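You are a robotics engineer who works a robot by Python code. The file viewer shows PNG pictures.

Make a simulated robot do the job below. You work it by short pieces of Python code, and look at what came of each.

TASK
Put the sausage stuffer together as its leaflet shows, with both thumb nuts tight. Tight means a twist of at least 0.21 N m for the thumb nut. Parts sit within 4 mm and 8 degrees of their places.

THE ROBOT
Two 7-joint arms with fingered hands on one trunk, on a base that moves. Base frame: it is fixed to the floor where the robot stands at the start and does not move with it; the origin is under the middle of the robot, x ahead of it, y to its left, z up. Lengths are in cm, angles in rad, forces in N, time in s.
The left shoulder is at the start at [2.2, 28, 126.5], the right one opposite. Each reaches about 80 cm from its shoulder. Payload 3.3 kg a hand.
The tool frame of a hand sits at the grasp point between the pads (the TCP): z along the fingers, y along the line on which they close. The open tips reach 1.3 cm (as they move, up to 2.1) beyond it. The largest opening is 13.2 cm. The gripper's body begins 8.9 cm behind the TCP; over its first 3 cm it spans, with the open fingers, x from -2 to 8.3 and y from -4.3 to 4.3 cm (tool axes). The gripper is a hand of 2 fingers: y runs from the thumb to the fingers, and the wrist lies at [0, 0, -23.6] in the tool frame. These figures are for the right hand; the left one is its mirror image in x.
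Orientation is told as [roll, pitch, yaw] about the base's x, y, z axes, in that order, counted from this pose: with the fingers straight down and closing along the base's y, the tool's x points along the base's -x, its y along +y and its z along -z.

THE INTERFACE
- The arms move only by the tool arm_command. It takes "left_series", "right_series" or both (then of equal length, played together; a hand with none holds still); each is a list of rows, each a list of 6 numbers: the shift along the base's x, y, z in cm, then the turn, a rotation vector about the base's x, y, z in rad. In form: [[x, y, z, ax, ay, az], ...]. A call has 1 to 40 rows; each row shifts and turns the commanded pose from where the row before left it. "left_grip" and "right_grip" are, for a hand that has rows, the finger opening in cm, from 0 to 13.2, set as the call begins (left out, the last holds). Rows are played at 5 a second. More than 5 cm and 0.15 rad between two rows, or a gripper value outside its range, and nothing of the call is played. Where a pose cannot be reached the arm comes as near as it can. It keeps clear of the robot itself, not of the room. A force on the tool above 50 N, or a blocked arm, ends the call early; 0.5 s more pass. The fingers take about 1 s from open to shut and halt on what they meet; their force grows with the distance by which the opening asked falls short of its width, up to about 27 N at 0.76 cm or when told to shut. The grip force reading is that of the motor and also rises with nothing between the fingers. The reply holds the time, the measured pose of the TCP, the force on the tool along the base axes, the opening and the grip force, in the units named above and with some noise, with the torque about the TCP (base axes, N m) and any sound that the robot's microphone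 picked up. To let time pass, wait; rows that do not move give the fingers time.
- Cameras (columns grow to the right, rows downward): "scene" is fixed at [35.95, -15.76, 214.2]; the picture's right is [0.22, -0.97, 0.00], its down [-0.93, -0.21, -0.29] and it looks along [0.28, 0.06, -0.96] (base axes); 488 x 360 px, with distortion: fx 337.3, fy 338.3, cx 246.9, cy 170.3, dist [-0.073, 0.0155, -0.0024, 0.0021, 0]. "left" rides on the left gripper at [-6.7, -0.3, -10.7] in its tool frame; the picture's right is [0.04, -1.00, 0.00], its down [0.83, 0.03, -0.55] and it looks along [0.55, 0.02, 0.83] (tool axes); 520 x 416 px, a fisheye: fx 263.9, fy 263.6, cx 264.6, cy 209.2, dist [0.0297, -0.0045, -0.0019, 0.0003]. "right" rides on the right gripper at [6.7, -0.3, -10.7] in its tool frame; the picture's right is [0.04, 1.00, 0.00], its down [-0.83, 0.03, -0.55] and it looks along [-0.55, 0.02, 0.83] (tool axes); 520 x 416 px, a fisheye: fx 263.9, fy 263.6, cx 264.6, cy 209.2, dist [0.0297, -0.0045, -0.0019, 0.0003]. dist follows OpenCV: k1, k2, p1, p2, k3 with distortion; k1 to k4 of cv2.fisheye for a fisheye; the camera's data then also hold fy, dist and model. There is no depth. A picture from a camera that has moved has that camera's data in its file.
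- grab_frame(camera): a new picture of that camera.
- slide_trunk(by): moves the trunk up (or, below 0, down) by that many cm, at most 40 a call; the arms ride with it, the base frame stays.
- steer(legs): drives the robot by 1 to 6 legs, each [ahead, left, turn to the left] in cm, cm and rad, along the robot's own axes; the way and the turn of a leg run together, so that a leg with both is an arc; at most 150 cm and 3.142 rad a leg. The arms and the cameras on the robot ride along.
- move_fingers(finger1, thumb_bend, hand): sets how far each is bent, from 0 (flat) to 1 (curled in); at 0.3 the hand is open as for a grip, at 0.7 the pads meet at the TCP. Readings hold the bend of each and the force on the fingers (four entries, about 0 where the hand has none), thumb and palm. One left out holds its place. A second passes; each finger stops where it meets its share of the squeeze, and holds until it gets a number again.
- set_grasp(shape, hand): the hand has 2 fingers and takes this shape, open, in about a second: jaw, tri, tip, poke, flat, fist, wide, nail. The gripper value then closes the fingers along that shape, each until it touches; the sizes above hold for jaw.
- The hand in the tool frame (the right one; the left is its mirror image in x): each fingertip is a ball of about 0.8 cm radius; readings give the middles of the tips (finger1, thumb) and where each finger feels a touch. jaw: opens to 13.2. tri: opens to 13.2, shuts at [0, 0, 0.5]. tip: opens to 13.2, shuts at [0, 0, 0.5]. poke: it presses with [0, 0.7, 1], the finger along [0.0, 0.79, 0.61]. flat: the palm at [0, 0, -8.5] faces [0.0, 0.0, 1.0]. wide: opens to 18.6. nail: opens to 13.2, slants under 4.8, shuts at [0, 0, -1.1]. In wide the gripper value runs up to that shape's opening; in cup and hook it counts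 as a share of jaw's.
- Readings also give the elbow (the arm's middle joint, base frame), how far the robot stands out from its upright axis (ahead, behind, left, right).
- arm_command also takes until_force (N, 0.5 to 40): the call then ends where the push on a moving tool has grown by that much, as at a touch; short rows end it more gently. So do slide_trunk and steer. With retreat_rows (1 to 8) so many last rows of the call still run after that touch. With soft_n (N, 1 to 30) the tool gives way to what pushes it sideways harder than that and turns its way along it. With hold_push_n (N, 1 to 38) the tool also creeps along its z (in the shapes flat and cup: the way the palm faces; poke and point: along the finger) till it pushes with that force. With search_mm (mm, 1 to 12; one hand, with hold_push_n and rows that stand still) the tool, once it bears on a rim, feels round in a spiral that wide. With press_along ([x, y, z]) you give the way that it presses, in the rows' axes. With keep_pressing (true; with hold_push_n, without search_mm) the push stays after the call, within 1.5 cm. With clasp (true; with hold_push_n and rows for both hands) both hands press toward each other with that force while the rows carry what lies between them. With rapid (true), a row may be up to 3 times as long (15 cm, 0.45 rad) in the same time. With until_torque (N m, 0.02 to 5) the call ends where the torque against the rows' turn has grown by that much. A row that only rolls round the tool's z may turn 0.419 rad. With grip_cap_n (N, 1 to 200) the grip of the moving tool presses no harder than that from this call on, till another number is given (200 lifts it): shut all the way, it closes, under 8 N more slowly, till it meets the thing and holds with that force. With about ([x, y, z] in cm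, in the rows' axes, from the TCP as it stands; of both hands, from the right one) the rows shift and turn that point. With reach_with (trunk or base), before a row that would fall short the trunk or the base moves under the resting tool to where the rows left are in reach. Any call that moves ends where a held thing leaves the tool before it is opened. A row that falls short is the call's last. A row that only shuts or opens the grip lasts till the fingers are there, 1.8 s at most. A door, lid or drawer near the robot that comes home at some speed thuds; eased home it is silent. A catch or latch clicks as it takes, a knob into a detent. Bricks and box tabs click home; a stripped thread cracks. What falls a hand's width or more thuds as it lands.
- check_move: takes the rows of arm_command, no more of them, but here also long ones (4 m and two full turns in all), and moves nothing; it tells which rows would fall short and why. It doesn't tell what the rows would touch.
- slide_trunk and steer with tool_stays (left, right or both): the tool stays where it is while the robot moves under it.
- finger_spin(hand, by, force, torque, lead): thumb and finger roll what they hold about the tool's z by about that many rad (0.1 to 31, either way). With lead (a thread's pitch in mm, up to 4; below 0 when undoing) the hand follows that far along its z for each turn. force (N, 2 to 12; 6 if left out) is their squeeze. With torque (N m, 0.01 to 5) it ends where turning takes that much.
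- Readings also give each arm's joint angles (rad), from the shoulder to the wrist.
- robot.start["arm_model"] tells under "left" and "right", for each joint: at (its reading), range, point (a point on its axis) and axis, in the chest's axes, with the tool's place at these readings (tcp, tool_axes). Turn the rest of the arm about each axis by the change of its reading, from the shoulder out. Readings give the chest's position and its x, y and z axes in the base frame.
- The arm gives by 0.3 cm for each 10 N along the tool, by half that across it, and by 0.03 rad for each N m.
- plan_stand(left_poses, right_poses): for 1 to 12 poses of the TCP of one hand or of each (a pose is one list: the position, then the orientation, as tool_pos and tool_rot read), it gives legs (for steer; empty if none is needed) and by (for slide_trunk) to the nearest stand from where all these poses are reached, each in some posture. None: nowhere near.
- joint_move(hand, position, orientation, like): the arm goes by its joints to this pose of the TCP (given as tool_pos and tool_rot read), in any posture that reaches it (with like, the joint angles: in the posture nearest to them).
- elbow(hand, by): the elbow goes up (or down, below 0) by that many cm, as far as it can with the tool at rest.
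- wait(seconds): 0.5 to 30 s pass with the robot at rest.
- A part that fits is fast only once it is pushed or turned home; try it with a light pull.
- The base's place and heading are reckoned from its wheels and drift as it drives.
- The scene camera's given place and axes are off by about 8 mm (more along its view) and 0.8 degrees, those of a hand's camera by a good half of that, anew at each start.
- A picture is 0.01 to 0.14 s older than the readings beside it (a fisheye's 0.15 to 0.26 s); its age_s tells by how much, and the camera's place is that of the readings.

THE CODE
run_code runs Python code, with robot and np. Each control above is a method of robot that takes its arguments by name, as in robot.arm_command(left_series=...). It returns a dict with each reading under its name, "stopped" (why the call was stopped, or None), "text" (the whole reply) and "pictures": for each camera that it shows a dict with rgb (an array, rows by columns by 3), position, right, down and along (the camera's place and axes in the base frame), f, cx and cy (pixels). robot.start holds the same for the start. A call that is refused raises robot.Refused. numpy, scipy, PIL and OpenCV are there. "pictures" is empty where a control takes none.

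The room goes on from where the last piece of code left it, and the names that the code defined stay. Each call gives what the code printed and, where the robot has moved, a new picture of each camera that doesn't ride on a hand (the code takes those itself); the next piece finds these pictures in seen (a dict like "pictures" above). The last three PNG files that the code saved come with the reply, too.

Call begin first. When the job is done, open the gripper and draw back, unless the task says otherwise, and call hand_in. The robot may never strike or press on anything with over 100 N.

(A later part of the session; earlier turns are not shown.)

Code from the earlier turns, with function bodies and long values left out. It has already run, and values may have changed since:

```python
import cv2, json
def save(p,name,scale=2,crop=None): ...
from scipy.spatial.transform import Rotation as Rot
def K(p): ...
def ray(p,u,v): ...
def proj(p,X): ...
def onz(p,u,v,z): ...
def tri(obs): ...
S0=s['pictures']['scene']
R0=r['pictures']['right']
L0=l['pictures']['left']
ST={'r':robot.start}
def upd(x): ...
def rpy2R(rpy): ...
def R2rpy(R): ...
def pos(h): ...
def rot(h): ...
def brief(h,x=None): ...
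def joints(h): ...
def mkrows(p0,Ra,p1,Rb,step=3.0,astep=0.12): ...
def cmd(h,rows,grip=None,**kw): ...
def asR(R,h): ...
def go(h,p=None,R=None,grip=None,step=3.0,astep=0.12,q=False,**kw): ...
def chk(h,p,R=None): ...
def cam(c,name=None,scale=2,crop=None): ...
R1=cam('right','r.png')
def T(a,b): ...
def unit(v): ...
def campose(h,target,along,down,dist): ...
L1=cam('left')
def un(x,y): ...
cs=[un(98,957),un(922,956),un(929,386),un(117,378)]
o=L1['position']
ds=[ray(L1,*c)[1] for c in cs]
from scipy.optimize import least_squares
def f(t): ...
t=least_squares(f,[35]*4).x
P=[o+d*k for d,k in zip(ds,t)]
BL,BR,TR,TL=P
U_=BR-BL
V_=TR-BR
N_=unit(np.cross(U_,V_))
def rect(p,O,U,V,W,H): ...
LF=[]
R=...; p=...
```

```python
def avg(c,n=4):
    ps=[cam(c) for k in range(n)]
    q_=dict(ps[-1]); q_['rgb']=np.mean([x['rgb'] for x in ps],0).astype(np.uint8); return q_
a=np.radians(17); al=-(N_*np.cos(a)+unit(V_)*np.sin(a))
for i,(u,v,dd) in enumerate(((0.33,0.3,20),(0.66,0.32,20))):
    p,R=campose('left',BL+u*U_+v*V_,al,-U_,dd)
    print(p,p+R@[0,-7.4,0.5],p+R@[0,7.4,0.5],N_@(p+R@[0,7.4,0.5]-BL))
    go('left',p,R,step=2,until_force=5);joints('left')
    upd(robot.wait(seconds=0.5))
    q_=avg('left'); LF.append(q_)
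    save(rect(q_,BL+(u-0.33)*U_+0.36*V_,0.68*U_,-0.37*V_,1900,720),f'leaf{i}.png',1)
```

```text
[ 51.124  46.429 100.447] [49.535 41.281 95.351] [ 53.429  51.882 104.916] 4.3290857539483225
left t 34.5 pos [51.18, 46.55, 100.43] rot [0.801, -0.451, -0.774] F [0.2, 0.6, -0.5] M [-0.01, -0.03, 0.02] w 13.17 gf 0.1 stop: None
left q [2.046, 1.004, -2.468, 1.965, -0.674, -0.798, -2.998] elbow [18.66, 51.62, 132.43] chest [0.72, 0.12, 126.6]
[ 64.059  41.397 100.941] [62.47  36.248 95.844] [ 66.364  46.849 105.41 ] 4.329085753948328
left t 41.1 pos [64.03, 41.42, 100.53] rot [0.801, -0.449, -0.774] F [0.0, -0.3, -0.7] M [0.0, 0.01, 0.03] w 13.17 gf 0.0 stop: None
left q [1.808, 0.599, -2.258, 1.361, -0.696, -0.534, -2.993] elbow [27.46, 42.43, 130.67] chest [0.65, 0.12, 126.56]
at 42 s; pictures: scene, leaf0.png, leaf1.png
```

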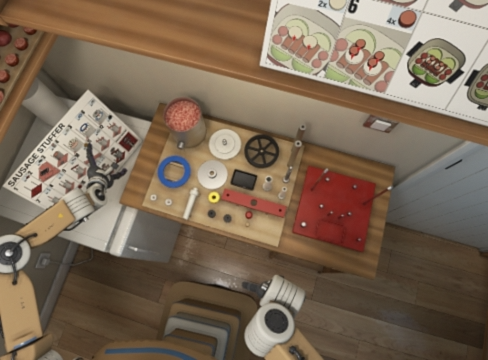

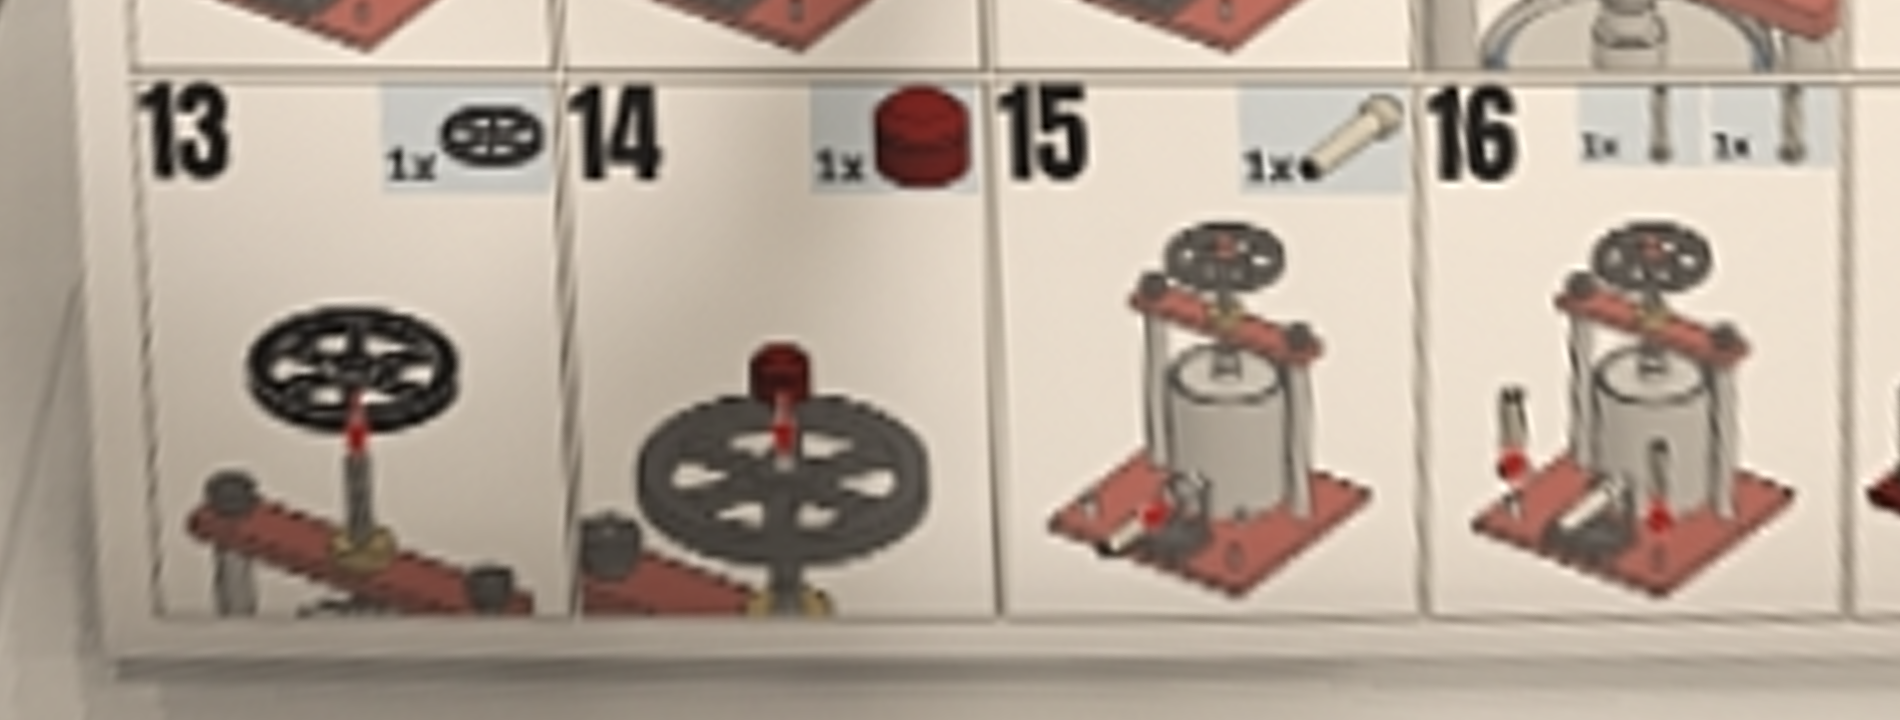

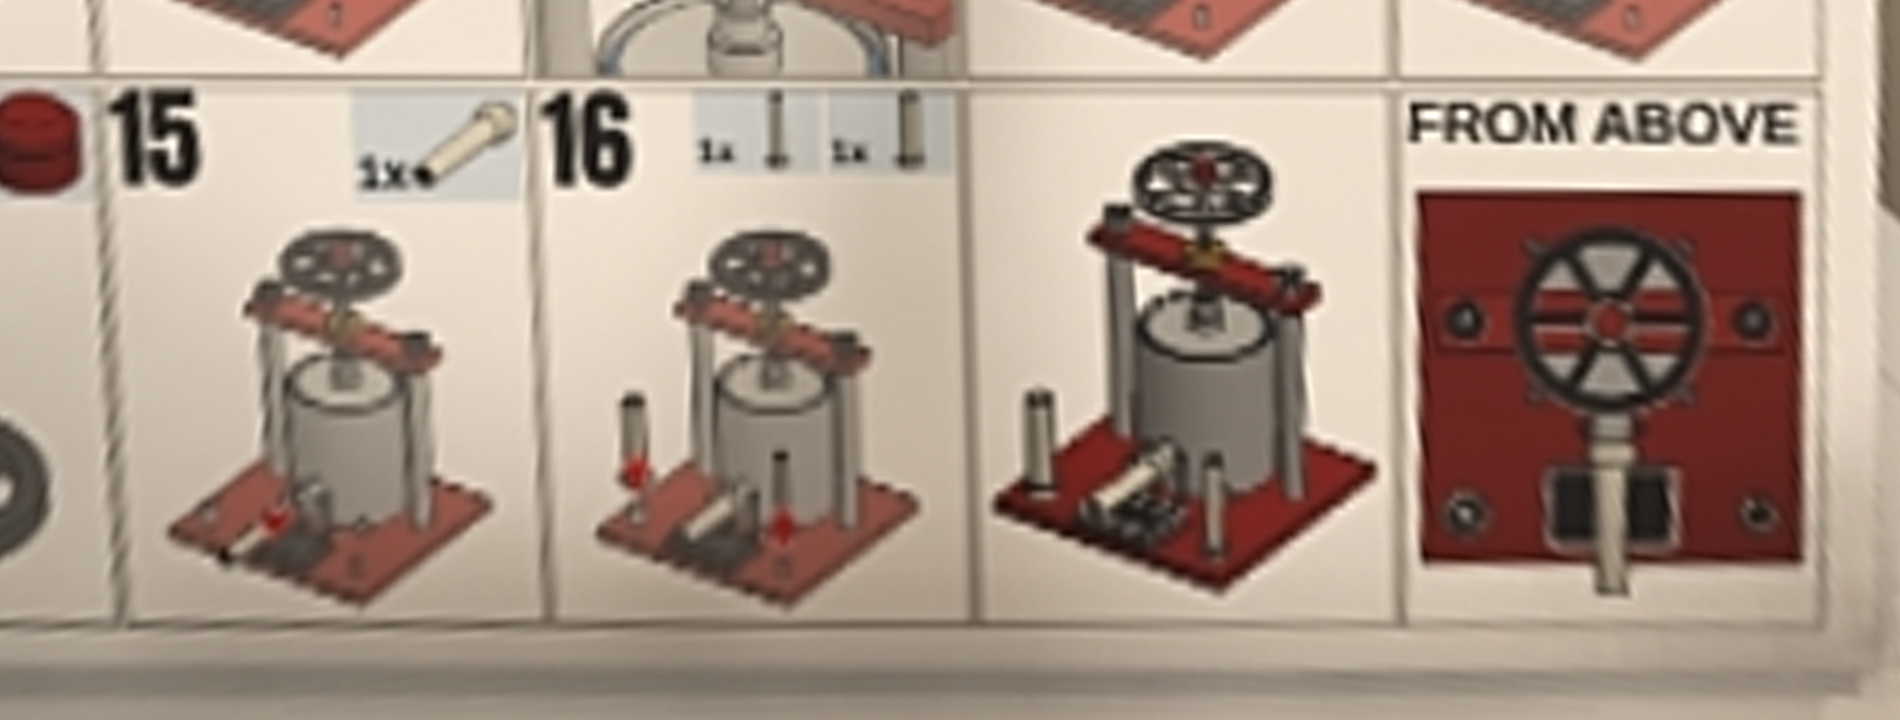

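```python
go('left',pos('left')+N_*6+np.array([-6,0,5]),None)
go('left',[46,28,119],[0.5,-0.3,-0.45]);joints('left')
p,R=campose('left',[60,10,93],[0.05,0,-1],[-1,0,0],38);print(p,R2rpy(R))
chk('left',p,R)
```

```text
left t 43.0 pos [55.94, 36.77, 108.99] rot [0.803, -0.451, -0.775] F [0.3, 0.2, -0.1] M [-0.01, 0.01, 0.04] w 13.17 gf 0.1 stop: None
left t 44.8 pos [46.14, 27.91, 118.79] rot [0.494, -0.3, -0.45] F [-0.2, -0.2, 0.4] M [0.0, 0.04, -0.01] w 13.17 gf 0.1 stop: None
left q [2.532, 0.293, -2.199, 1.859, -1.321, 0.264, -2.176] elbow [20.21, 34.26, 148.72] chest [0.63, -0.01, 126.57]
[ 59.052  10.044 118.36 ] [-0.028 -0.635  0.047]
every row is in reach
left fingertips at the last pose, as now bent (base frame): [[59.0, 17.5, 117.9], [59.5, 2.6, 118.2]]
at 45 s; pictures: scene
```

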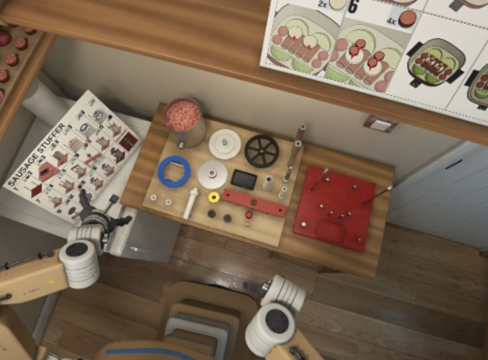

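```python
VL=[]
def shot(h,lst,name=None,scale=2.5,n=3):
    upd(robot.wait(seconds=0.5)); q_=avg(h,n); q_['tp']=pos(h); q_['tR']=rot(h); lst.append(q_)
    if name: save(q_,name,scale)
    return q_
go('left',p,R);joints('left');shot('left',VL,'a.png')
p,R=campose('left',[60,14,93],[0.1,0,-1],[-1,0,0],26)
go('left',p,R);joints('left');shot('left',VL,'b.png')
p,R=campose('left',[60,-6,93],[0.1,0,-1],[-1,0,0],28)
go('left',p,R);joints('left');shot('left',VL,'c.png');
```

```text
left t 47.6 pos [58.99, 10.27, 118.51] rot [-0.021, -0.632, 0.05] F [0.0, 0.0, 0.3] M [-0.03, -0.03, 0.03] w 13.17 gf 0.2 stop: None
left q [2.231, -0.03, -2.084, 1.155, -1.107, 0.209, -1.869] elbow [26.14, 24.51, 142.98] chest [0.71, -0.15, 126.55]
left t 50.2 pos [58.9, 13.81, 106.56] rot [-0.038, -0.679, 0.046] F [-0.7, 0.2, -0.4] M [0.05, 0.01, -0.03] w 13.17 gf 0.0 stop: None
left q [2.033, 0.14, -2.166, 1.475, -0.92, -0.171, -1.758] elbow [29.05, 29.76, 137.9] chest [0.73, -0.12, 126.58]
left t 53.8 pos [58.76, -0.15, 107.76] rot [-0.029, -0.69, 0.053] F [0.1, 0.5, 0.4] M [0.01, 0.02, 0.01] w 13.17 gf 0.0 stop: None
left q [1.803, -0.284, -1.744, 0.824, -1.236, -0.309, -2.002] elbow [28.87, 16.9, 132.02] chest [0.83, -0.23, 126.58]
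at 54 s; pictures: scene, a.png, b.png, c.png
```

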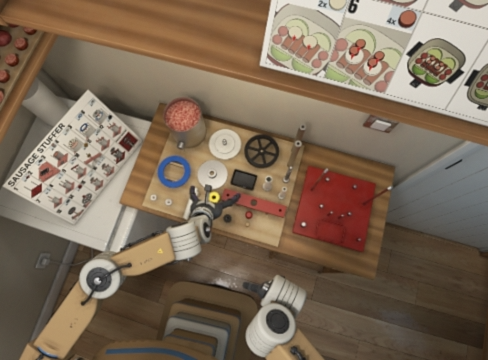

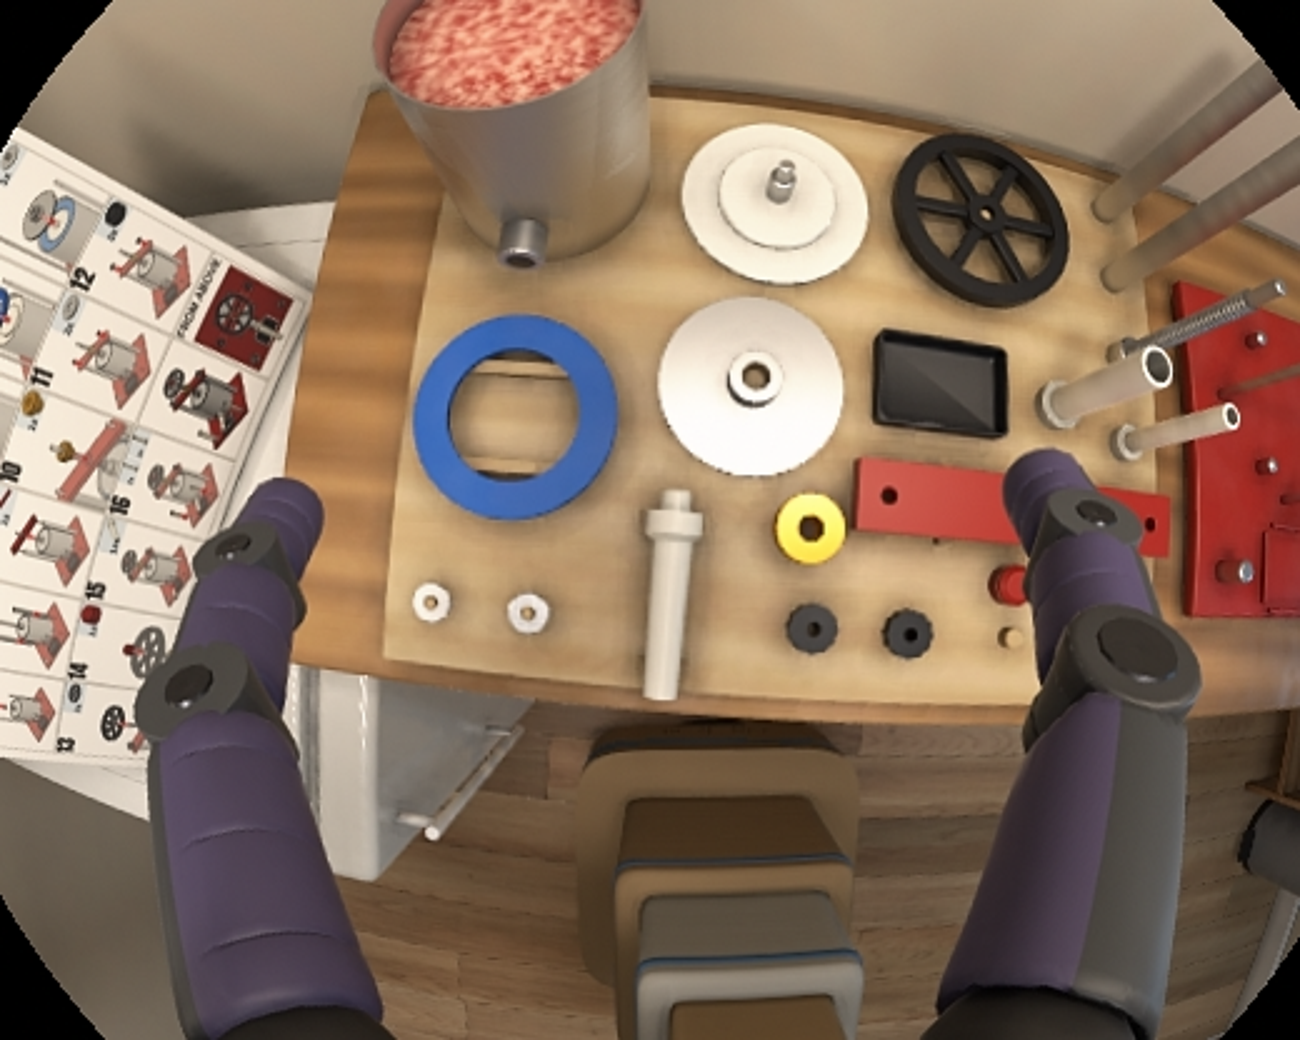

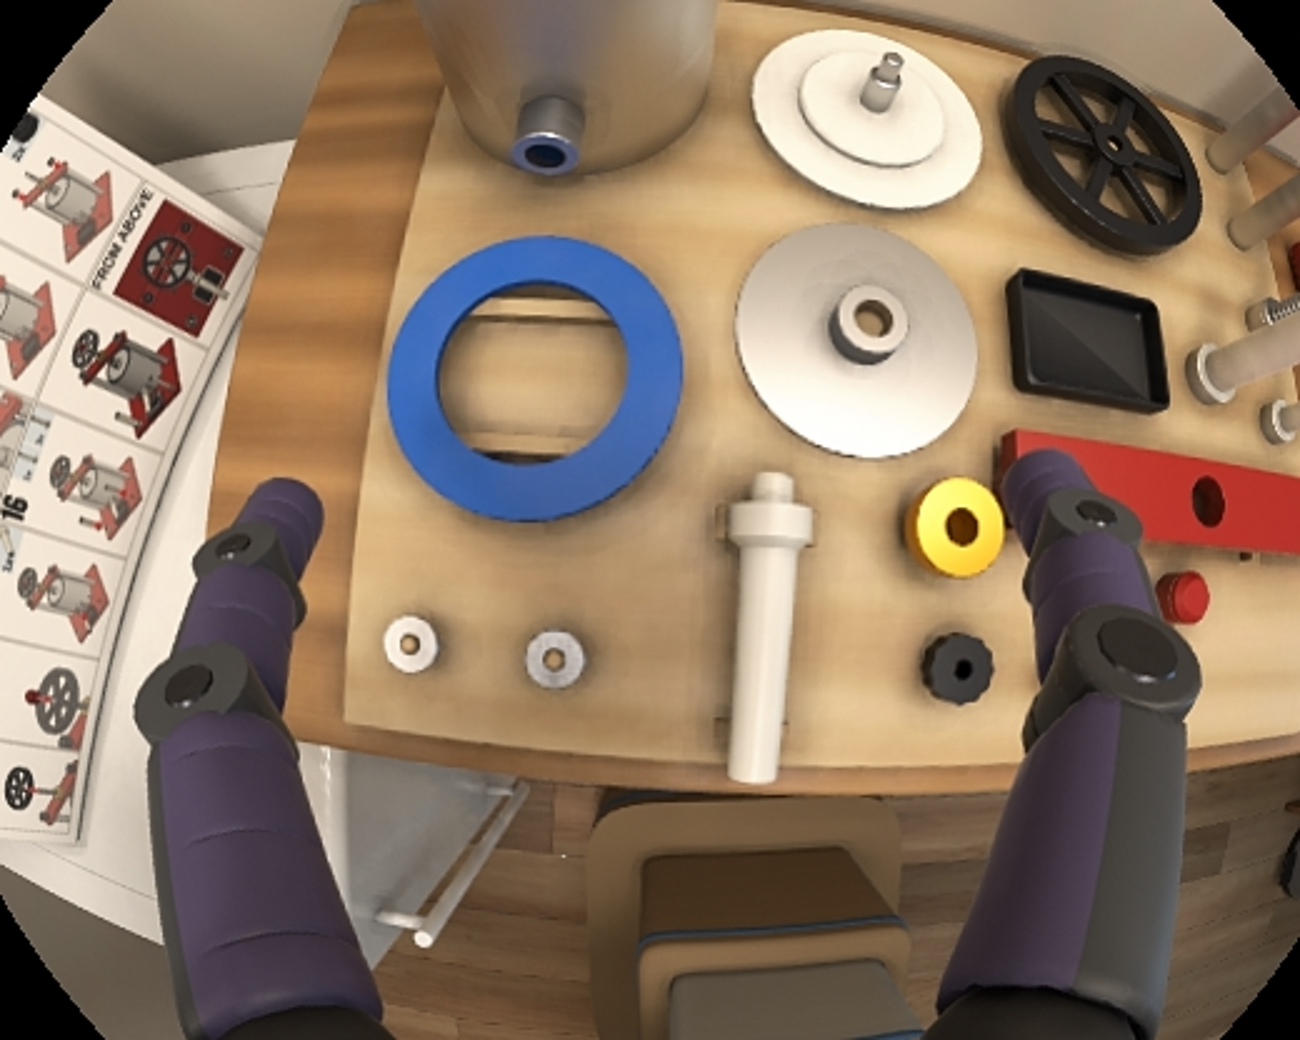

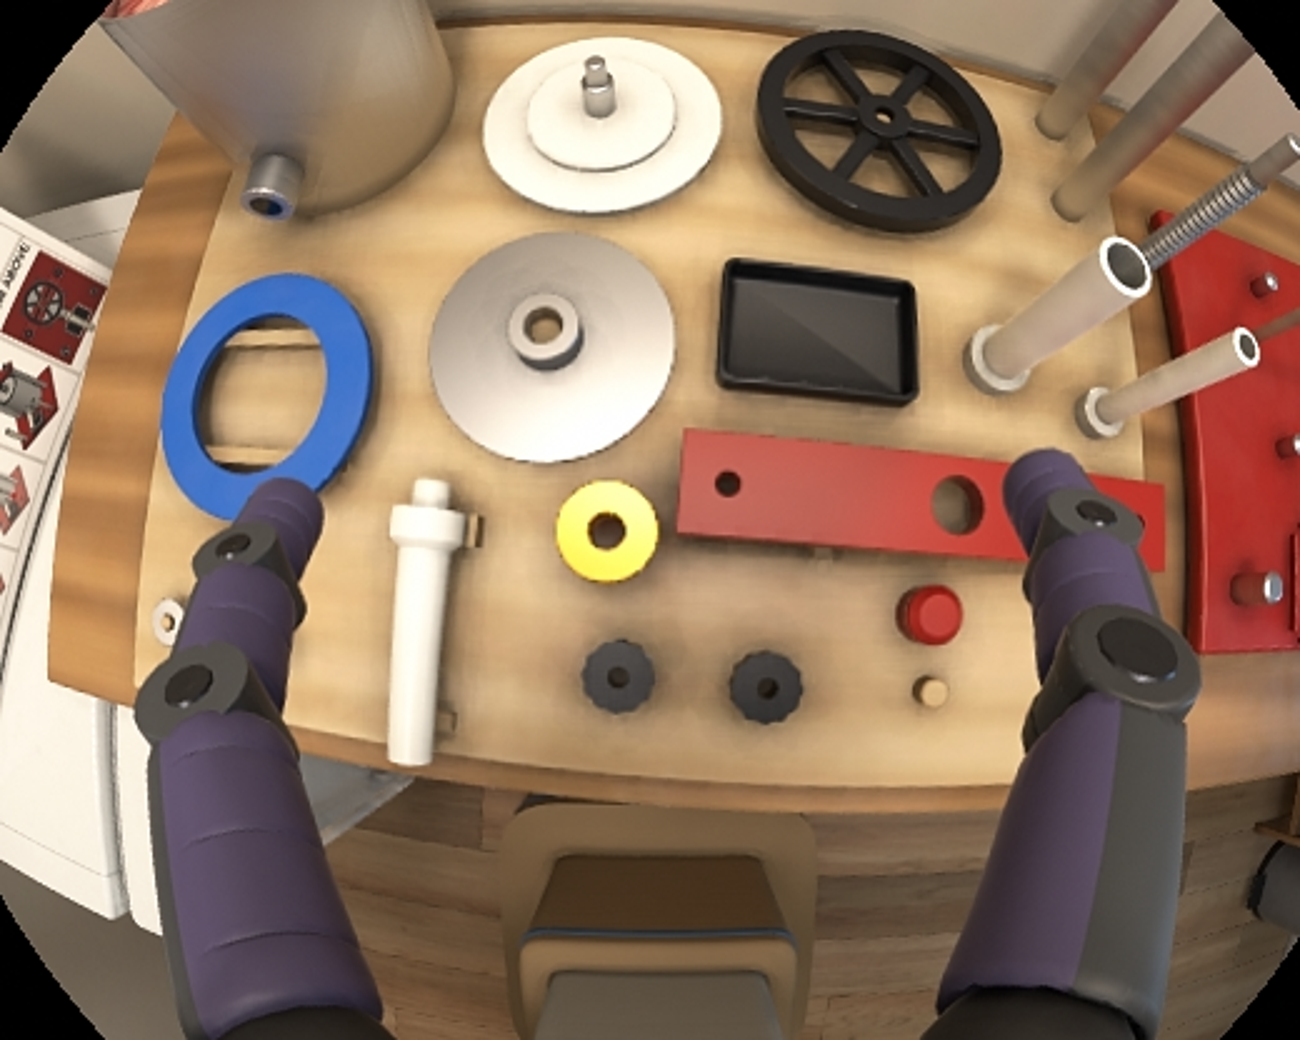

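```python
for n,uv in dict(cab1=(385,188),cab2=(512,198),fridge=(758,160),fr2=(712,345)).items(): print(n,onz(R0,uv[0]/2,uv[1]/2,0))
for z in (10,20,30):
    print('base',z,[onz(R0,u/2,v/2,z) for u,v in [(527,70),(560,103),(720,120),(758,95)]])
print('L0',[onz(L0,u/2,v/2,0) for u,v in [(397,157),(645,80),(790,62),(765,98)]])
print(tri([(R0,955/2,268/2),(L0,258/2,188/2)]), tri([(R0,758/2,160/2),(L0,397/2,157/2)]))
print('base corner',tri([(R0,535/2,90/2),(L0,645/2,195/2)]),tri([(R0,748/2,113/2),(L0,435/2,198/2)]))
print('col',tri([(R0,778/2,72/2),(L0,450/2,262/2)]),tri([(R0,818/2,40/2),(L0,462/2,320/2)]))
print('chest',tri([(L0,322/2,636/2),(S0,318/3,1050/3)]))
print('cab top',tri([(R0,222/2,302/2),(S0,960/3,815/3)]))
go('left',[45,15,120],[0,-0.3,0])
print(ST['r']['text'])
for P_ in ([69,-42,110,0,0,0],[69,-42,125,0,0,0],[77,-22,110,0,0,0],[75,17,105,0,0,0]):
    x=robot.plan_stand(right_poses=[P_]);print(P_,x['text'])
```

```text
cab1 [ 47.474 -58.376   0.   ]
cab2 [ 50.069 -26.451   0.   ]
fridge [34.316 35.264  0.   ]
fr2 [87.836 31.955  0.   ]
base 10 [array([ 18.896, -23.917,  10.   ]), array([ 26.014, -16.461,  10.   ]), array([25.853, 20.059, 10.   ]), array([18.328, 28.604, 10.   ])]
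base 20 [array([ 19.572, -23.867,  20.   ]), array([ 26.111, -17.018,  20.   ]), array([25.963, 16.53 , 20.   ]), array([19.051, 24.38 , 20.   ])]
base 30 [array([ 20.249, -23.817,  30.   ]), array([ 26.209, -17.575,  30.   ]), array([26.074, 13.001, 30.   ]), array([19.774, 20.155, 30.   ])]
L0 [array([31.267, 34.559,  0.   ]), array([ 47.87 , -26.368,   0.   ]), array([ 56.195, -64.085,   0.   ]), array([ 45.806, -57.508,   0.   ])]
(array([36.77, 29.54, 81.65]), [0.46, 0.46]) (array([32.91, 31.41, 10.25]), [1.06, 1.06])
base corner (array([ 23.34, -21.88,  24.7 ]), [0.56, 0.56]) (array([23.35, 21.98, 21.68]), [0.1, 0.1])
col (array([16.4 , 15.78, 47.69]), [0.16, 0.16]) (array([13.47, 11.84, 67.13]), [0.02, 0.02])
chest (array([  5.58,  19.02, 111.52]), [0.82, 0.82])
cab top (array([ 38.89, -39.13, 106.79]), [2.32, 2.32])
left t 57.0 pos [44.97, 14.81, 120.07] rot [0.0, -0.296, -0.001] F [0.3, 0.4, -0.1] M [0.03, 0.0, 0.04] w 13.17 gf 0.0 stop: None
t: 57.0
left_tool_pos: [44.97, 14.81, 120.07]
left_tool_rot: [0.0, -0.296, -0.001]
left_ft_force: [0.3, 0.4, -0.1]
left_moment: [0.03, 0.0, 0.04]
left_width: 13.17
left_grasp_force: 0.0
left_shape: jaw
left_bend: [0.3, 0.3]
left_finger forces: [0.1, 0.0, 0.0, 0.0, 0.0, 0.1]
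left_fingertips: [[-0.02, 7.39, 0.61], [0.04, -7.48, 0.5]]
left_joint angles: [2.461, 0.183, -2.019, 1.56, -1.246, 0.571, -1.801]
left_elbow: [21.93, 31.07, 148.11]
right_tool_pos: [33.78, -23.03, 122.12]
right_tool_rot: [0.002, -0.002, 0.0]
right_ft_force: [0.7, 0.5, 1.2]
right_moment: [-0.03, -0.03, 0.0]
right_width: 13.21
right_grasp_force: 0.2
right_shape: jaw
right_bend: [0.3, 0.3]
right_finger forces: [0.1, 0.0, 0.0, 0.1, 0.1, 0.0]
right_fingertips: [[-0.1, 7.41, 0.53], [-0.02, -7.35, 0.47]]
right_joint angles: [2.714, 0.391, -2.187, 1.819, -1.26, 0.958, 1.25]
right_elbow: [15.57, -37.18, 150.94]
left joints allow a turn about the tool's z of: [1.396, -4.887]
trunk travel left (down, up): [-54.7, 21.4]
robot x, y, heading: [-0.35, 0.12, 0.007]
stands out: [49.9, 28.0, 37.5, 43.9]
chest position: [0.67, -0.01, 126.56]
chest axes: [[0.9999, 0.0, -0.0144], [0.0, 1.0, 0.0004], [0.0144, -0.0004, 0.9999]]
[69, -42, 110, 0, 0, 0] legs: [[22.5, -7.5, 0.0]]
by: 0.0
[69, -42, 125, 0, 0, 0] legs: [[30.0, 0.0, 0.0]]
by: 0.0
[77, -22, 110, 0, 0, 0] legs: [[30.0, 0.0, 0.0]]
by: 0.0
[75, 17, 105, 0, 0, 0] legs: [[7.5, 15.0, 0.0], [0.0, 0.0, 1.047]]
by: 0.0
at 57 s; pictures: scene
```

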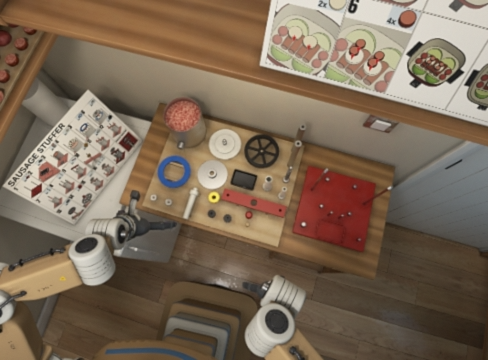

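```python
def px(x,y,s=2.5): return ((x+0.5)/s-0.5,(y+0.5)/s-0.5)
F={
'washer1':[(431,602),(411,643),(169,622)],
'washer2':[(528,612),(555,659),None],
'bush':[(811,527),(961,526),(606,530)],
'nut1':[(814,629),(963,669),(618,677)],
'nut2':[(910,634),None,(768,688)],
'disc_boss':[(755,374),(873,319),(544,325)],
'stud':[(786,165),(893,59),(596,63)],
'wheel':[(987,213),(1114,144),(884,115)],
'barhole1':[(889,494),None,(728,483)],
'barhole_c':[None,(1209,501),(958,504)],
'cap':[None,(1189,596),(936,614)],
'peg':[(1012,637),None,(933,692)],
'outlet':[(520,260),(544,153),(267,205)],
'boardFL':[(385,657),(345,718),None],
'noz_tip':[(660,696),(752,779),(410,762)],
'noz_plug':[(677,492),(773,475),(432,482)],
'thick_top':[(1157,367),None,(1125,267)],
'thin_top':[(1231,416),None,(1246,347)],
'pegL':[(1245,571),None,(1273,587)],
'tray_bl':[(877,333),(1020,270),(725,261)],
'tray_br':[(1005,347),(1158,305),(915,282)],
'tray_fr':[(1006,434),(1167,409),(917,403)],
'tray_fl':[(875,421),(1026,392),(718,386)],
'bar_bl':[(859,459),(1017,431),(684,429)],
'bar_fl':[(855,528),None,(678,532)],
'bar_fr':[(1170,556),None,(1165,570)],
'ringC':[(515,415),(533,371),None],
}
for n,o in F.items():
    print(n,*tri([(VL[i],*px(*c)) for i,c in enumerate(o) if c]))
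```

```text
washer1 [55.1  24.08 93.36] [0.08, 0.1, 0.03]
washer2 [54.86 17.71 95.52] [0.05, 0.05]
bush [59.59  2.08 94.72] [0.02, 0.04, 0.03]
nut1 [53.8   1.66 93.82] [0.06, 0.07, 0.02]
nut2 [53.25 -4.39 93.39] [0.01, 0.01]
disc_boss [68.46  5.   93.92] [0.09, 0.06, 0.03]
stud [81.23  3.03 96.5 ] [0.06, 0.05, 0.02]
wheel [ 80.83 -11.34  93.98] [0.01, 0.02, 0.01]
barhole1 [61.51 -2.71 94.26] [0.03, 0.03]
barhole_c [ 60.7  -12.34  94.56] [0.04, 0.04]
cap [ 56.17 -11.69  93.4 ] [0.06, 0.06]
peg [ 52.68 -11.88  92.68] [0.02, 0.02]
outlet [74.7  18.54 96.59] [0.06, 0.05, 0.03]
boardFL [51.03 28.89 89.84] [0.07, 0.07]
noz_tip [49.91 10.46 93.91] [0.06, 0.04, 0.07]
noz_plug [61.65  9.55 93.92] [0.1, 0.1, 0.03]
thick_top [ 67.92 -16.15 102.81] [0.02, 0.02]
thin_top [ 65.73 -22.24 102.62] [0.03, 0.03]
pegL [ 56.5  -31.6   95.13] [0.02, 0.02]
tray_bl [71.48 -2.72 93.91] [0.18, 0.09, 0.11]
tray_br [ 71.15 -11.67  93.56] [0.16, 0.12, 0.04]
tray_fr [ 65.5  -11.35  93.16] [0.1, 0.05, 0.14]
tray_fl [65.87 -2.41 93.27] [0.19, 0.14, 0.05]
bar_bl [63.55 -0.9  94.65] [0.11, 0.05, 0.06]
bar_fl [59.56 -0.72 93.87] [0.0, 0.0]
bar_fr [ 57.68 -23.09  95.35] [0.09, 0.09]
ringC [66.01 18.95 94.09] [0.03, 0.03]
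at 57 s; pictures: none, as the robot has not moved
```

```python
VS=[]
chk('left',[52,5,128],[0,-1.75,-0.5])
go('left',[52,5,128],[0,-1.75,-0.5]);joints('left');shot('left',VS,'a.png',2)
go('left',[52,5,113],[0,-1.75,-0.5]);joints('left');shot('left',VS,'b.png',2);
```

```text
left hand would fall short: row 11 (row 11: joint 7 at its end (1 is at the shoulder); short by 1.1 cm and 0.105 rad; another posture of the arm reaches the last pose; with reach_with the robot looks for a place from which the rows are in reach)
left fingertips at the last pose, as now bent (base frame): [[56.1, 11.4, 128.0], [48.9, -1.7, 127.9]]
left t 60.2 pos [51.69, 5.56, 127.48] rot [-2.925, -1.48, 2.452] F [-0.7, 0.2, -0.5] M [0.01, -0.01, 0.0] w 13.17 gf 0.1 stop: None
left q [2.208, 0.319, -2.555, 2.185, 0.867, -1.147, -3.025] elbow [26.47, 35.53, 141.22] chest [0.62, -0.05, 126.71]
left t 61.4 pos [51.89, 5.59, 127.37] rot [-2.939, -1.478, 2.464] F [-0.1, 0.3, 1.4] M [0.03, -0.04, -0.02] w 13.17 gf 0.0 stop: None
left q [2.201, 0.302, -2.574, 2.175, 0.908, -1.147, -3.042] elbow [26.67, 35.3, 140.92] chest [0.63, -0.05, 126.71]
at 62 s; pictures: scene, a.png, b.png
```

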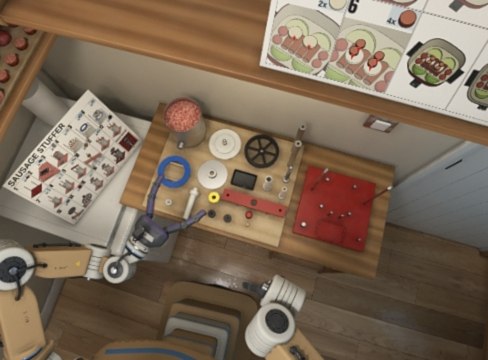

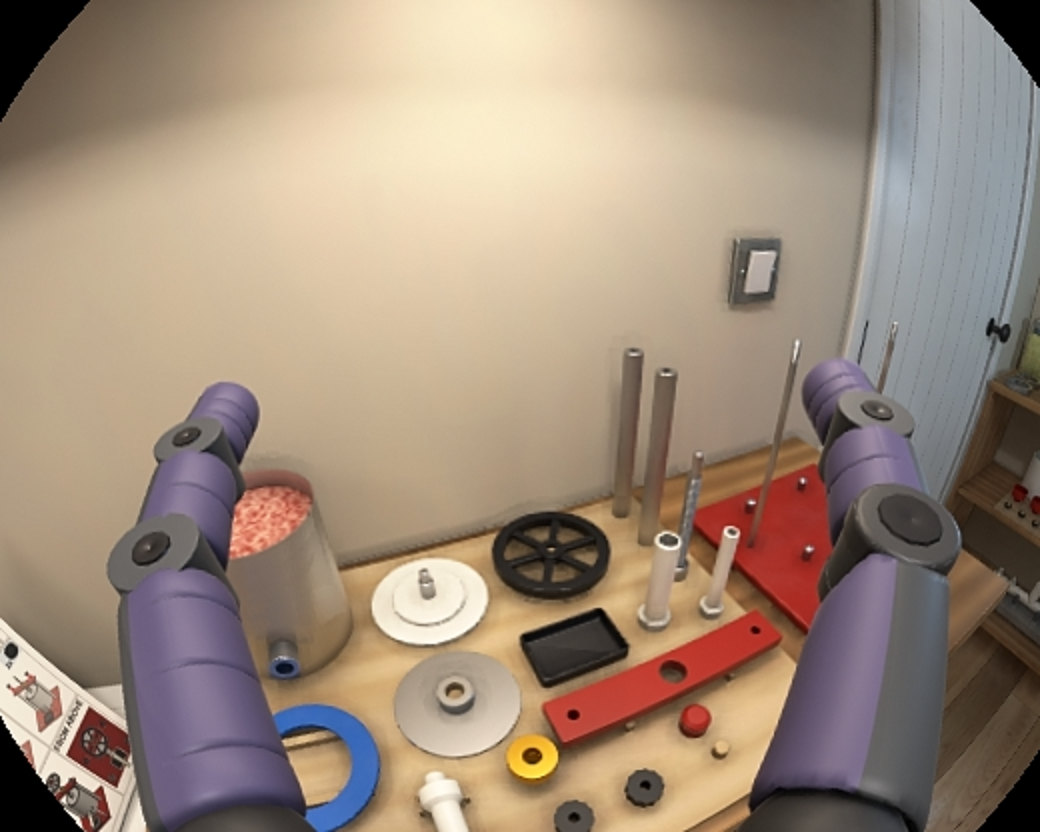

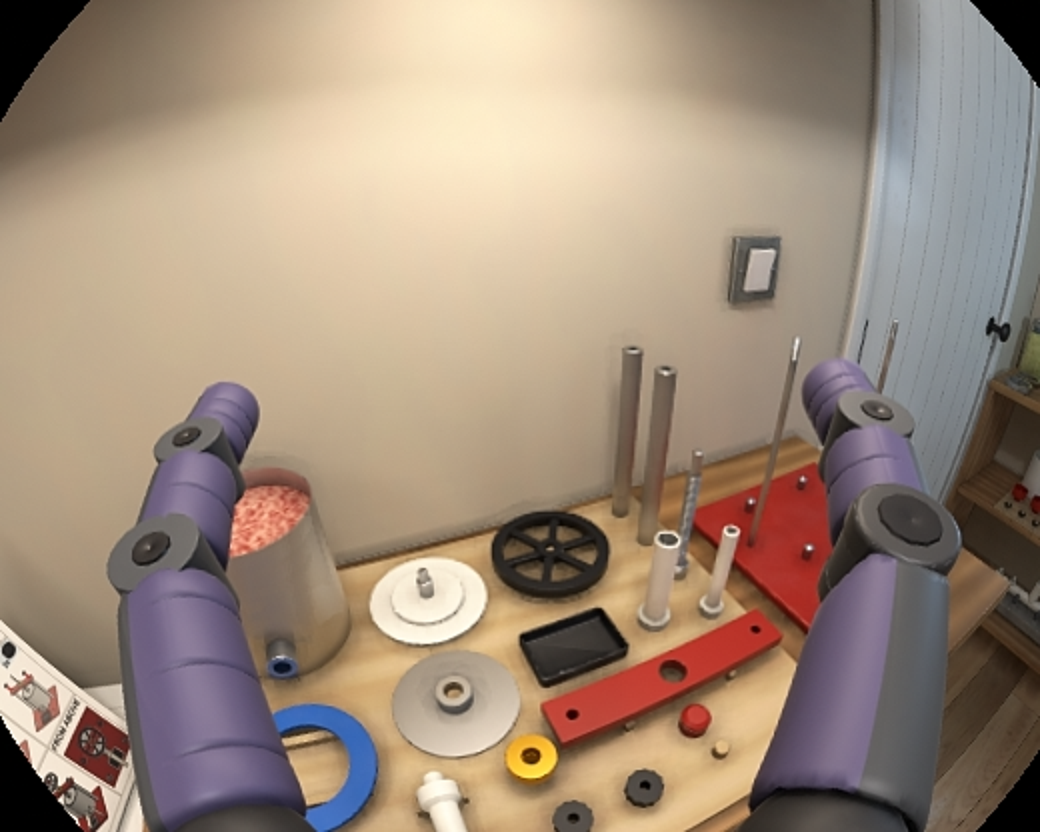

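```python
go('left',[45,15,122],[0,-0.4,0]);joints('left')
AM={h:{k:np.array(v) for k,v in robot.start['arm_model'][h].items()} for h in ('left','right')}
def rod(a,t):
    Kx=np.array([[0,-a[2],a[1]],[a[2],0,-a[0]],[-a[1],a[0],0]]); return np.eye(3)+np.sin(t)*Kx+(1-np.cos(t))*Kx@Kx
for h in AM:
    AM[h]['axis']=AM[h]['axis']/np.linalg.norm(AM[h]['axis'],axis=1)[:,None]
    u_,_,v_=np.linalg.svd(AM[h]['tool_axes'].T); AM[h]['R']=u_@v_
def fk(h,q):
    m=AM[h];R=np.eye(3);t=np.zeros(3);P=[];A=[]
    for i in range(7):
        P.append(R@m['point'][i]+t);A.append(R@m['axis'][i])
        Ri=rod(m['axis'][i],q[i]-m['at'][i]); t=R@(m['point'][i]-Ri@m['point'][i])+t; R=R@Ri
    return R@m['tcp']+t,R@m['R'],np.array(P),np.array(A)
def chest(): return np.array(ST['r']['chest position']),np.array(ST['r']['chest axes']).T
def ik(h,p,R,q0,ch=None,it=60,margin=0.05):
    c,C=ch or chest(); p=C.T@(np.array(p,float)-c); R=C.T@R; q=np.array(q0,float); lo=AM[h]['range'][:,0]+margin; hi=AM[h]['range'][:,1]-margin
    for k in range(it):
        t,Rr,P,A=fk(h,q); e=np.r_[(p-t)/30,Rot.from_matrix(R@Rr.T).as_rotvec()]
        if np.linalg.norm(e)<1e-3: break
        J=np.r_[np.cross(A,t-P).T/30,A.T]
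        for _ in range(2):
            dq=J.T@np.linalg.solve(J@J.T+2e-3*np.eye(6),e)
            bad=((q<=lo+1e-6)&(dq<0))|((q>=hi-1e-6)&(dq>0))
            if not bad.any(): break
            J[:,bad]=0
        dq*=min(1,0.4/max(1e-9,np.abs(dq).max())); q=np.clip(q+dq,lo,hi)
    return q,np.linalg.norm(e),P@C.T+c
for h in AM:
    c,C=chest();t,R_,P_,A_=fk(h,ST['r'][h+'_joint angles']);print(C@t+c,pos(h),R2rpy(C@R_),ST['r'][h+'_tool_rot'])
t,R_,P_,A_=fk('right',np.zeros(7));print(t,R_,P_,A_,sep='\n')
```

```text
left t 64.9 pos [44.94, 15.2, 121.83] rot [-0.001, -0.404, 0.0] F [-1.1, 0.4, -0.2] M [-0.02, 0.0, -0.01] w 13.17 gf 0.0 stop: None
left q [2.566, 0.22, -2.066, 1.702, -1.143, 0.513, -1.689] elbow [19.2, 32.01, 149.69] chest [0.61, -0.13, 126.51]
[ 44.464  15.212 122.035] [ 44.94  15.2  121.83] [-0.003 -0.406  0.001] [-0.001, -0.404, 0.0]
[ 33.373 -22.932 122.319] [ 33.75 -22.97 122.02] [ 0.003 -0.006 -0.001] [0.002, -0.002, 0.0]
[  1.874 -27.953 -79.5  ]
[[-0.     1.     0.003]
 [ 1.     0.    -0.001]
 [-0.001  0.003 -1.   ]]
[[  1.61  -21.26    0.12 ]
 [  1.62  -27.87    0.131]
 [  1.64  -27.874  -8.598]
 [  4.537 -27.89  -28.977]
 [  1.765 -27.914 -48.785]
 [  1.796 -27.92  -55.867]
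 [  1.818 -27.926 -61.357]]
[[ 0.    -1.     0.001]
 [-1.     0.    -0.003]
 [ 0.003 -0.001 -1.   ]
 [ 0.    -1.     0.001]
 [-1.    -0.    -0.003]
 [ 0.    -1.     0.001]
 [ 0.003 -0.001 -1.   ]]
at 65 s; pictures: scene
```

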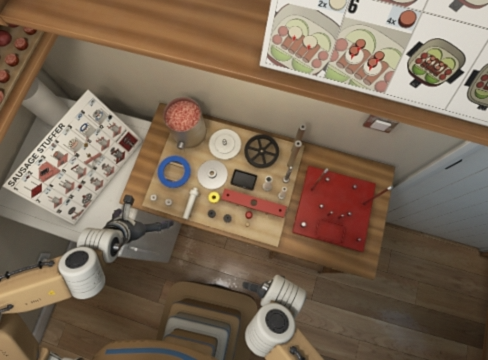

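```python
import time
def chest_at(x,y,yaw,z):
    C=Rot.from_euler('z',yaw).as_matrix(); return np.array([x,y,z])+C@np.array([0.9,0,0]),C
rng=np.random.default_rng(0)
def best(h,p,R,ch,n=10):
    lo,hi=AM[h]['range'].T; out=None
    for k in range(n):
        q0=np.array([rng.uniform(0.5,2.9),rng.uniform(0,1.8),rng.uniform(-2.5,-0.5),rng.uniform(0.5,2),rng.uniform(-1.3,0),rng.uniform(-0.5,1.3),rng.uniform(-2,2)])
        q,e,P=ik(h,p,R,q0,ch,it=35)
        if e<3e-3:
            m=np.minimum(q-lo,hi-q)[:6].min()
            if out is None or m>out[0]: out=(m,q,P[3])
    return out
POS={'tray':(68.5,-7,94),'cyl':(82,18,105),'piston':(81,3,96),'ring':(66,19,94),'disc':(68,5,94),'sleeve':(83,-22,111),'wheel':(81,-11,94),'wash':(55,24,94),'nut':(53,-4,94),'cap':(56,-12,94),
     'trayP':(55,-42,95),'cylP':(69,-42,107),'nutR':(68.6,-51.4,119),'nutL':(69.5,-32,119),'capP':(69,-42,127),'pegR':(55.5,-51,103)}
t0=time.time()
for h,st in (('left',(14,-31,-0.9)),('left',(16,-25,-1.2)),('right',(22,0,0.7))):
    print(h,st)
    for n,p in POS.items():
        s_=f'{n:7s}'
        for z in (126,140):
            b=best(h,p,rpy2R([0,0,st[2]]),chest_at(*st,z),6)
            s_+= '   none'+' '*60 if b is None else f'  m{b[0]:.2f} {b[1][:6].round(1)} el{b[2].round(0)}'
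        print(s_)
print(time.time()-t0)
```

```text
left (14, -31, -0.9)
tray     m0.46 [ 0.5  2.  -1.1  2.1 -0.9  0.1] el[ 57.   4. 136.]  m0.68 [-0.5  1.8 -0.6  1.8 -0.4 -0. ] el[ 63.  -1. 143.]
cyl      m0.45 [-0.   1.9 -1.6  0.5  0.2  1.4] el[ 60.   2. 131.]   none                                                            
piston   m0.44 [-0.4  2.1 -1.   1.3 -0.1  0.7] el[ 62.  -4. 138.]  m0.59 [ 1.1  1.5 -2.   0.9 -0.8  0.5] el[ 63.  -1. 137.]
ring     m0.57 [-0.3  1.9 -2.   1.4  0.8  0.5] el[ 61.   1. 134.]  m0.66 [-0.2  1.6 -1.9  1.1  0.6  0.4] el[ 60.   4. 138.]
disc     m0.30 [-0.4  2.3 -1.4  1.9  0.3  0.3] el[ 61.  -5. 141.]  m0.40 [ 1.1  1.9 -2.2  1.6 -0.6  0.1] el[ 56.   7. 141.]
sleeve   m0.05 [-0.5  2.5 -0.3  1.3 -0.7  1. ] el[ 60. -15. 145.]  m0.06 [-0.9  2.5 -0.4  1.4 -0.   0.7] el[ 64. -19. 153.]
wheel    m0.10 [-0.7  1.7  0.5  1.3 -1.4  0.2] el[ 63.  -2. 128.]  m0.49 [ 1.1  1.3 -1.7  1.  -1.   0.2] el[ 65.  -5. 135.]
wash     m0.14 [ 0.9  2.4 -2.2  1.5 -0.5  0.5] el[ 43.  11. 137.]  m0.18 [ 1.6  2.4 -2.4  1.1 -0.8  0.2] el[ 42.  13. 137.]
nut       none                                                              m0.12 [ 1.9  2.4 -2.4  2.2 -1.1 -0.6] el[ 43.  12. 132.]
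cap       none                                                              m0.17 [ 1.4  1.6 -2.4  2.2 -0.7 -0.5] el[ 60.   3. 138.]
trayP    m0.08 [ 1.7  0.7 -1.8  2.  -1.4  0. ] el[ 65. -25. 129.]  m0.16 [ 1.6  0.4 -2.4  1.8 -0.8 -0.1] el[ 63. -30. 140.]
cylP     m0.20 [ 2.2  0.6 -2.3  1.5 -1.3  0.5] el[ 62. -22. 140.]  m0.34 [ 1.9  0.7 -2.2  1.5 -1.1  0.2] el[ 65. -23. 145.]
nutR      none                                                              m0.11 [ 2.1  0.3 -2.5  1.1 -1.1  0.7] el[ 58. -32. 152.]
nutL      none                                                              m0.13 [ 2.4  0.9 -2.4  1.9 -1.3  0.4] el[ 64. -12. 153.]
capP      none                                                              m0.14 [ 2.4  0.5 -2.4  1.5 -1.3  0.7] el[ 60. -22. 158.]
pegR     m0.27 [ 2.2  0.3 -2.3  1.7 -1.   0.5] el[ 57. -31. 141.]  m0.36 [ 1.8  0.3 -2.2  1.6 -1.   0.2] el[ 60. -34. 144.]
left (16, -25, -1.2)
tray      none                                                              m0.30 [ 1.1  2.  -2.3  2.  -0.5 -0.2] el[ 66.   2. 142.]
cyl      m0.35 [ 0.8  2.  -2.1  0.4 -1.1  1.2] el[ 66.   0. 131.]  m0.05 [ 1.3  2.  -2.5  0.6 -0.7  0.9] el[ 65.   3. 140.]
piston   m0.47 [-0.4  2.1 -1.8  1.5  0.7  0.5] el[ 69. -11. 138.]  m0.68 [-0.5  1.7 -1.5  1.3  0.4  0.4] el[ 71.  -8. 142.]
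ring     m0.05 [ 0.9  2.5 -2.3  1.6 -0.4  0.5] el[ 54.   7. 138.]  m0.18 [-1.   1.3 -1.7  1.1  1.1  0.1] el[ 65.   1. 134.]
disc     m0.06 [ 0.8  2.5 -2.   2.  -0.5  0.2] el[ 55.   5. 141.]  m0.18 [ 1.4  2.4 -2.4  1.7 -0.7 -0. ] el[ 56.   9. 140.]
sleeve   m0.08 [-0.1  2.5 -0.7  1.7 -0.7  0.8] el[ 62. -13. 148.]  m0.44 [-0.2  2.1 -0.7  1.7 -0.7  0.5] el[ 69. -12. 154.]
wheel    m0.33 [-0.2  2.2 -1.2  1.8 -0.   0.4] el[ 68. -12. 141.]  m0.44 [ 1.2  1.7 -2.1  1.5 -0.7  0.1] el[ 69.  -4. 140.]
wash      none                                                              m0.09 [-0.8  1.  -2.3  0.9  1.4 -0.4] el[ 59.   5. 129.]
nut       none                                                               none                                                            
cap       none                                                               none                                                            
trayP    m0.25 [ 2.   0.8 -2.2  2.3 -1.2  0. ] el[ 69. -29. 133.]  m0.32 [ 1.3  0.8 -1.9  1.9 -1.1 -0.3] el[ 69. -30. 134.]
cylP     m0.08 [ 2.5  0.9 -2.4  1.8 -1.4  0.4] el[ 69. -21. 139.]  m0.09 [ 2.1  1.  -2.5  1.8 -1.1  0.2] el[ 71. -24. 147.]
nutR      none                                                              m0.18 [ 2.2  0.6 -2.4  1.5 -1.2  0.5] el[ 66. -31. 153.]
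nutL     m0.06 [ 0.   2.4  0.2  1.9 -1.4  0.8] el[ 62. -12. 148.]  m0.08 [-0.1  2.   0.2  2.2 -1.4  0.4] el[ 69. -11. 152.]
capP      none                                                               none                                                            
pegR     m0.19 [ 2.1  0.6 -2.1  1.9 -1.3  0.4] el[ 65. -33. 138.]  m0.19 [ 1.6  0.6 -1.9  1.7 -1.3 -0. ] el[ 66. -35. 140.]
right (22, 0, 0.7)
tray     m0.25 [ 1.9  1.  -2.2  2.2 -1.2  0. ] el[ 70. -26. 131.]  m0.47 [ 1.4  0.9 -2.   1.8 -1.  -0.3] el[ 70. -24. 136.]
cyl      m0.07 [ 1.3 -0.1 -0.   0.6  0.  -1.9] el[ 63.   0. 122.]   none                                                            
piston   m0.12 [ 1.8  0.6 -2.   1.2 -1.4  0.3] el[ 70. -14. 130.]  m0.34 [ 1.5  0.5 -2.2  1.  -0.9  0.3] el[ 70. -11. 137.]
ring     m0.34 [ 1.8  0.1 -2.1  1.2 -1.1  0.4] el[ 63.  -1. 131.]  m0.35 [ 1.4 -0.  -2.2  0.8 -1.   0.3] el[ 61.   1. 134.]
disc     m0.31 [ 2.   0.5 -2.3  1.9 -1.   0.2] el[ 69. -13. 134.]  m0.33 [ 1.3  0.5 -1.9  1.5 -1.1 -0.2] el[ 70. -13. 133.]
sleeve   m0.10 [-0.4  2.2  0.2  1.5 -1.4  0.6] el[ 64. -31. 142.]  m0.46 [-0.7  2.1  0.2  1.6 -1.   0.4] el[ 67. -32. 150.]
wheel    m0.12 [ 1.8  1.1 -2.   1.6 -1.3  0.1] el[ 70. -27. 129.]  m0.44 [ 1.3  0.9 -1.9  1.3 -1.   0. ] el[ 70. -25. 135.]
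wash     m0.22 [ 1.7 -0.2 -2.   1.2 -1.2  0.3] el[ 58.   4. 130.]  m0.12 [ 1.2 -0.3 -1.6  0.6 -1.3 -0.2] el[ 54.   5. 130.]
nut       none                                                              m0.20 [ 1.2  0.6 -1.9  2.2 -1.3 -0.6] el[ 69. -15. 130.]
cap       none                                                              m0.21 [ 1.   1.  -1.8  2.3 -1.2 -0.7] el[ 68. -27. 130.]
trayP    m0.17 [-0.6  2.3 -1.7  2.3  0.8  0. ] el[ 65. -32. 140.]  m0.20 [ 1.3  2.2 -2.4  2.1 -0.6 -0.3] el[ 46. -49. 142.]
cylP     m0.14 [ 0.8  2.3 -1.   1.9 -1.3  0.5] el[ 48. -45. 140.]  m0.46 [ 0.7  2.1 -1.4  1.9 -0.9  0.2] el[ 53. -45. 150.]
nutR     m0.09 [ 0.3  2.5 -1.   1.3 -1.4  1. ] el[ 51. -38. 147.]  m0.18 [ 0.4  2.4 -1.4  1.6 -0.7  0.7] el[ 51. -41. 158.]
nutL     m0.07 [ 0.4  2.5 -0.4  1.9 -1.4  0.8] el[ 49. -38. 148.]  m0.07 [ 0.7  2.1 -0.7  2.2 -1.4  0.4] el[ 53. -44. 152.]
capP      none                                                              m0.13 [ 0.6  2.4 -0.8  1.8 -1.3  0.6] el[ 48. -42. 158.]
pegR     m0.08 [-0.1  2.5 -2.   2.   0.4  0.5] el[ 54. -35. 148.]  m0.14 [ 1.2  2.4 -2.   1.9 -0.8  0.1] el[ 41. -48. 147.]
12.704441785812378
at 65 s; pictures: none, as the robot has not moved
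```

```python
print('right unit',[onz(R0,u/2,v/2,0) for u,v in [(90,310),(62,55),(165,320)]])
print('behind',[onz(L0,u/2,v/2,0) for u,v in [(270,512),(600,522),(950,515),(215,260)]])
go('left',[38,15,122],[0,-0.3,0])
upd(robot.slide_trunk(by=13.5));brief('left');brief('right');joints('right')
chk('right',[48,-25,138],[0,-1.1,0])
go('right',[48,-25,138],[0,-1.1,0]);joints('right')
shot('right',VS,'a.png',2);
```

```text
right unit [array([  77.341, -168.081,    0.   ]), array([  -6.302, -160.262,    0.   ]), array([  82.604, -135.043,    0.   ])]
behind [array([-86.49 , 105.716,   0.   ]), array([-93.114, -18.422,   0.   ]), array([-108.556, -185.285,    0.   ]), array([10.723, 93.077,  0.   ])]
left t 66.0 pos [37.99, 14.98, 122.04] rot [-0.005, -0.303, 0.002] F [0.0, -0.6, -0.2] M [-0.01, 0.03, -0.01] w 13.17 gf 0.1 stop: None
left t 68.2 pos [38.04, 14.95, 135.49] rot [-0.001, -0.299, -0.001] F [0.1, -0.5, 0.3] M [-0.02, 0.0, 0.04] w 13.17 gf 0.1 stop: None
right t 68.2 pos [33.7, -22.99, 135.46] rot [0.002, -0.002, 0.0] F [-0.2, -0.7, 0.5] M [0.0, -0.01, 0.0] w 13.21 gf 0.1 stop: None
right q [2.597, 0.429, -2.019, 1.772, -1.464, 0.894, 1.176] elbow [17.59, -37.67, 162.82] chest [0.32, -0.06, 139.81]
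every row is in reach
right fingertips at the last pose, as now bent (base frame): [[48.5, -17.7, 137.9], [48.5, -32.5, 137.9]]
right t 70.7 pos [48.19, -25.12, 138.01] rot [0.001, -1.095, -0.002] F [0.3, 0.0, -0.6] M [0.06, -0.01, 0.0] w 13.21 gf 0.0 stop: None
right q [2.595, 0.611, -2.122, 2.363, -1.173, -0.457, 1.677] elbow [16.56, -42.78, 160.79] chest [0.49, -0.16, 139.98]
at 71 s; pictures: scene, a.png
```

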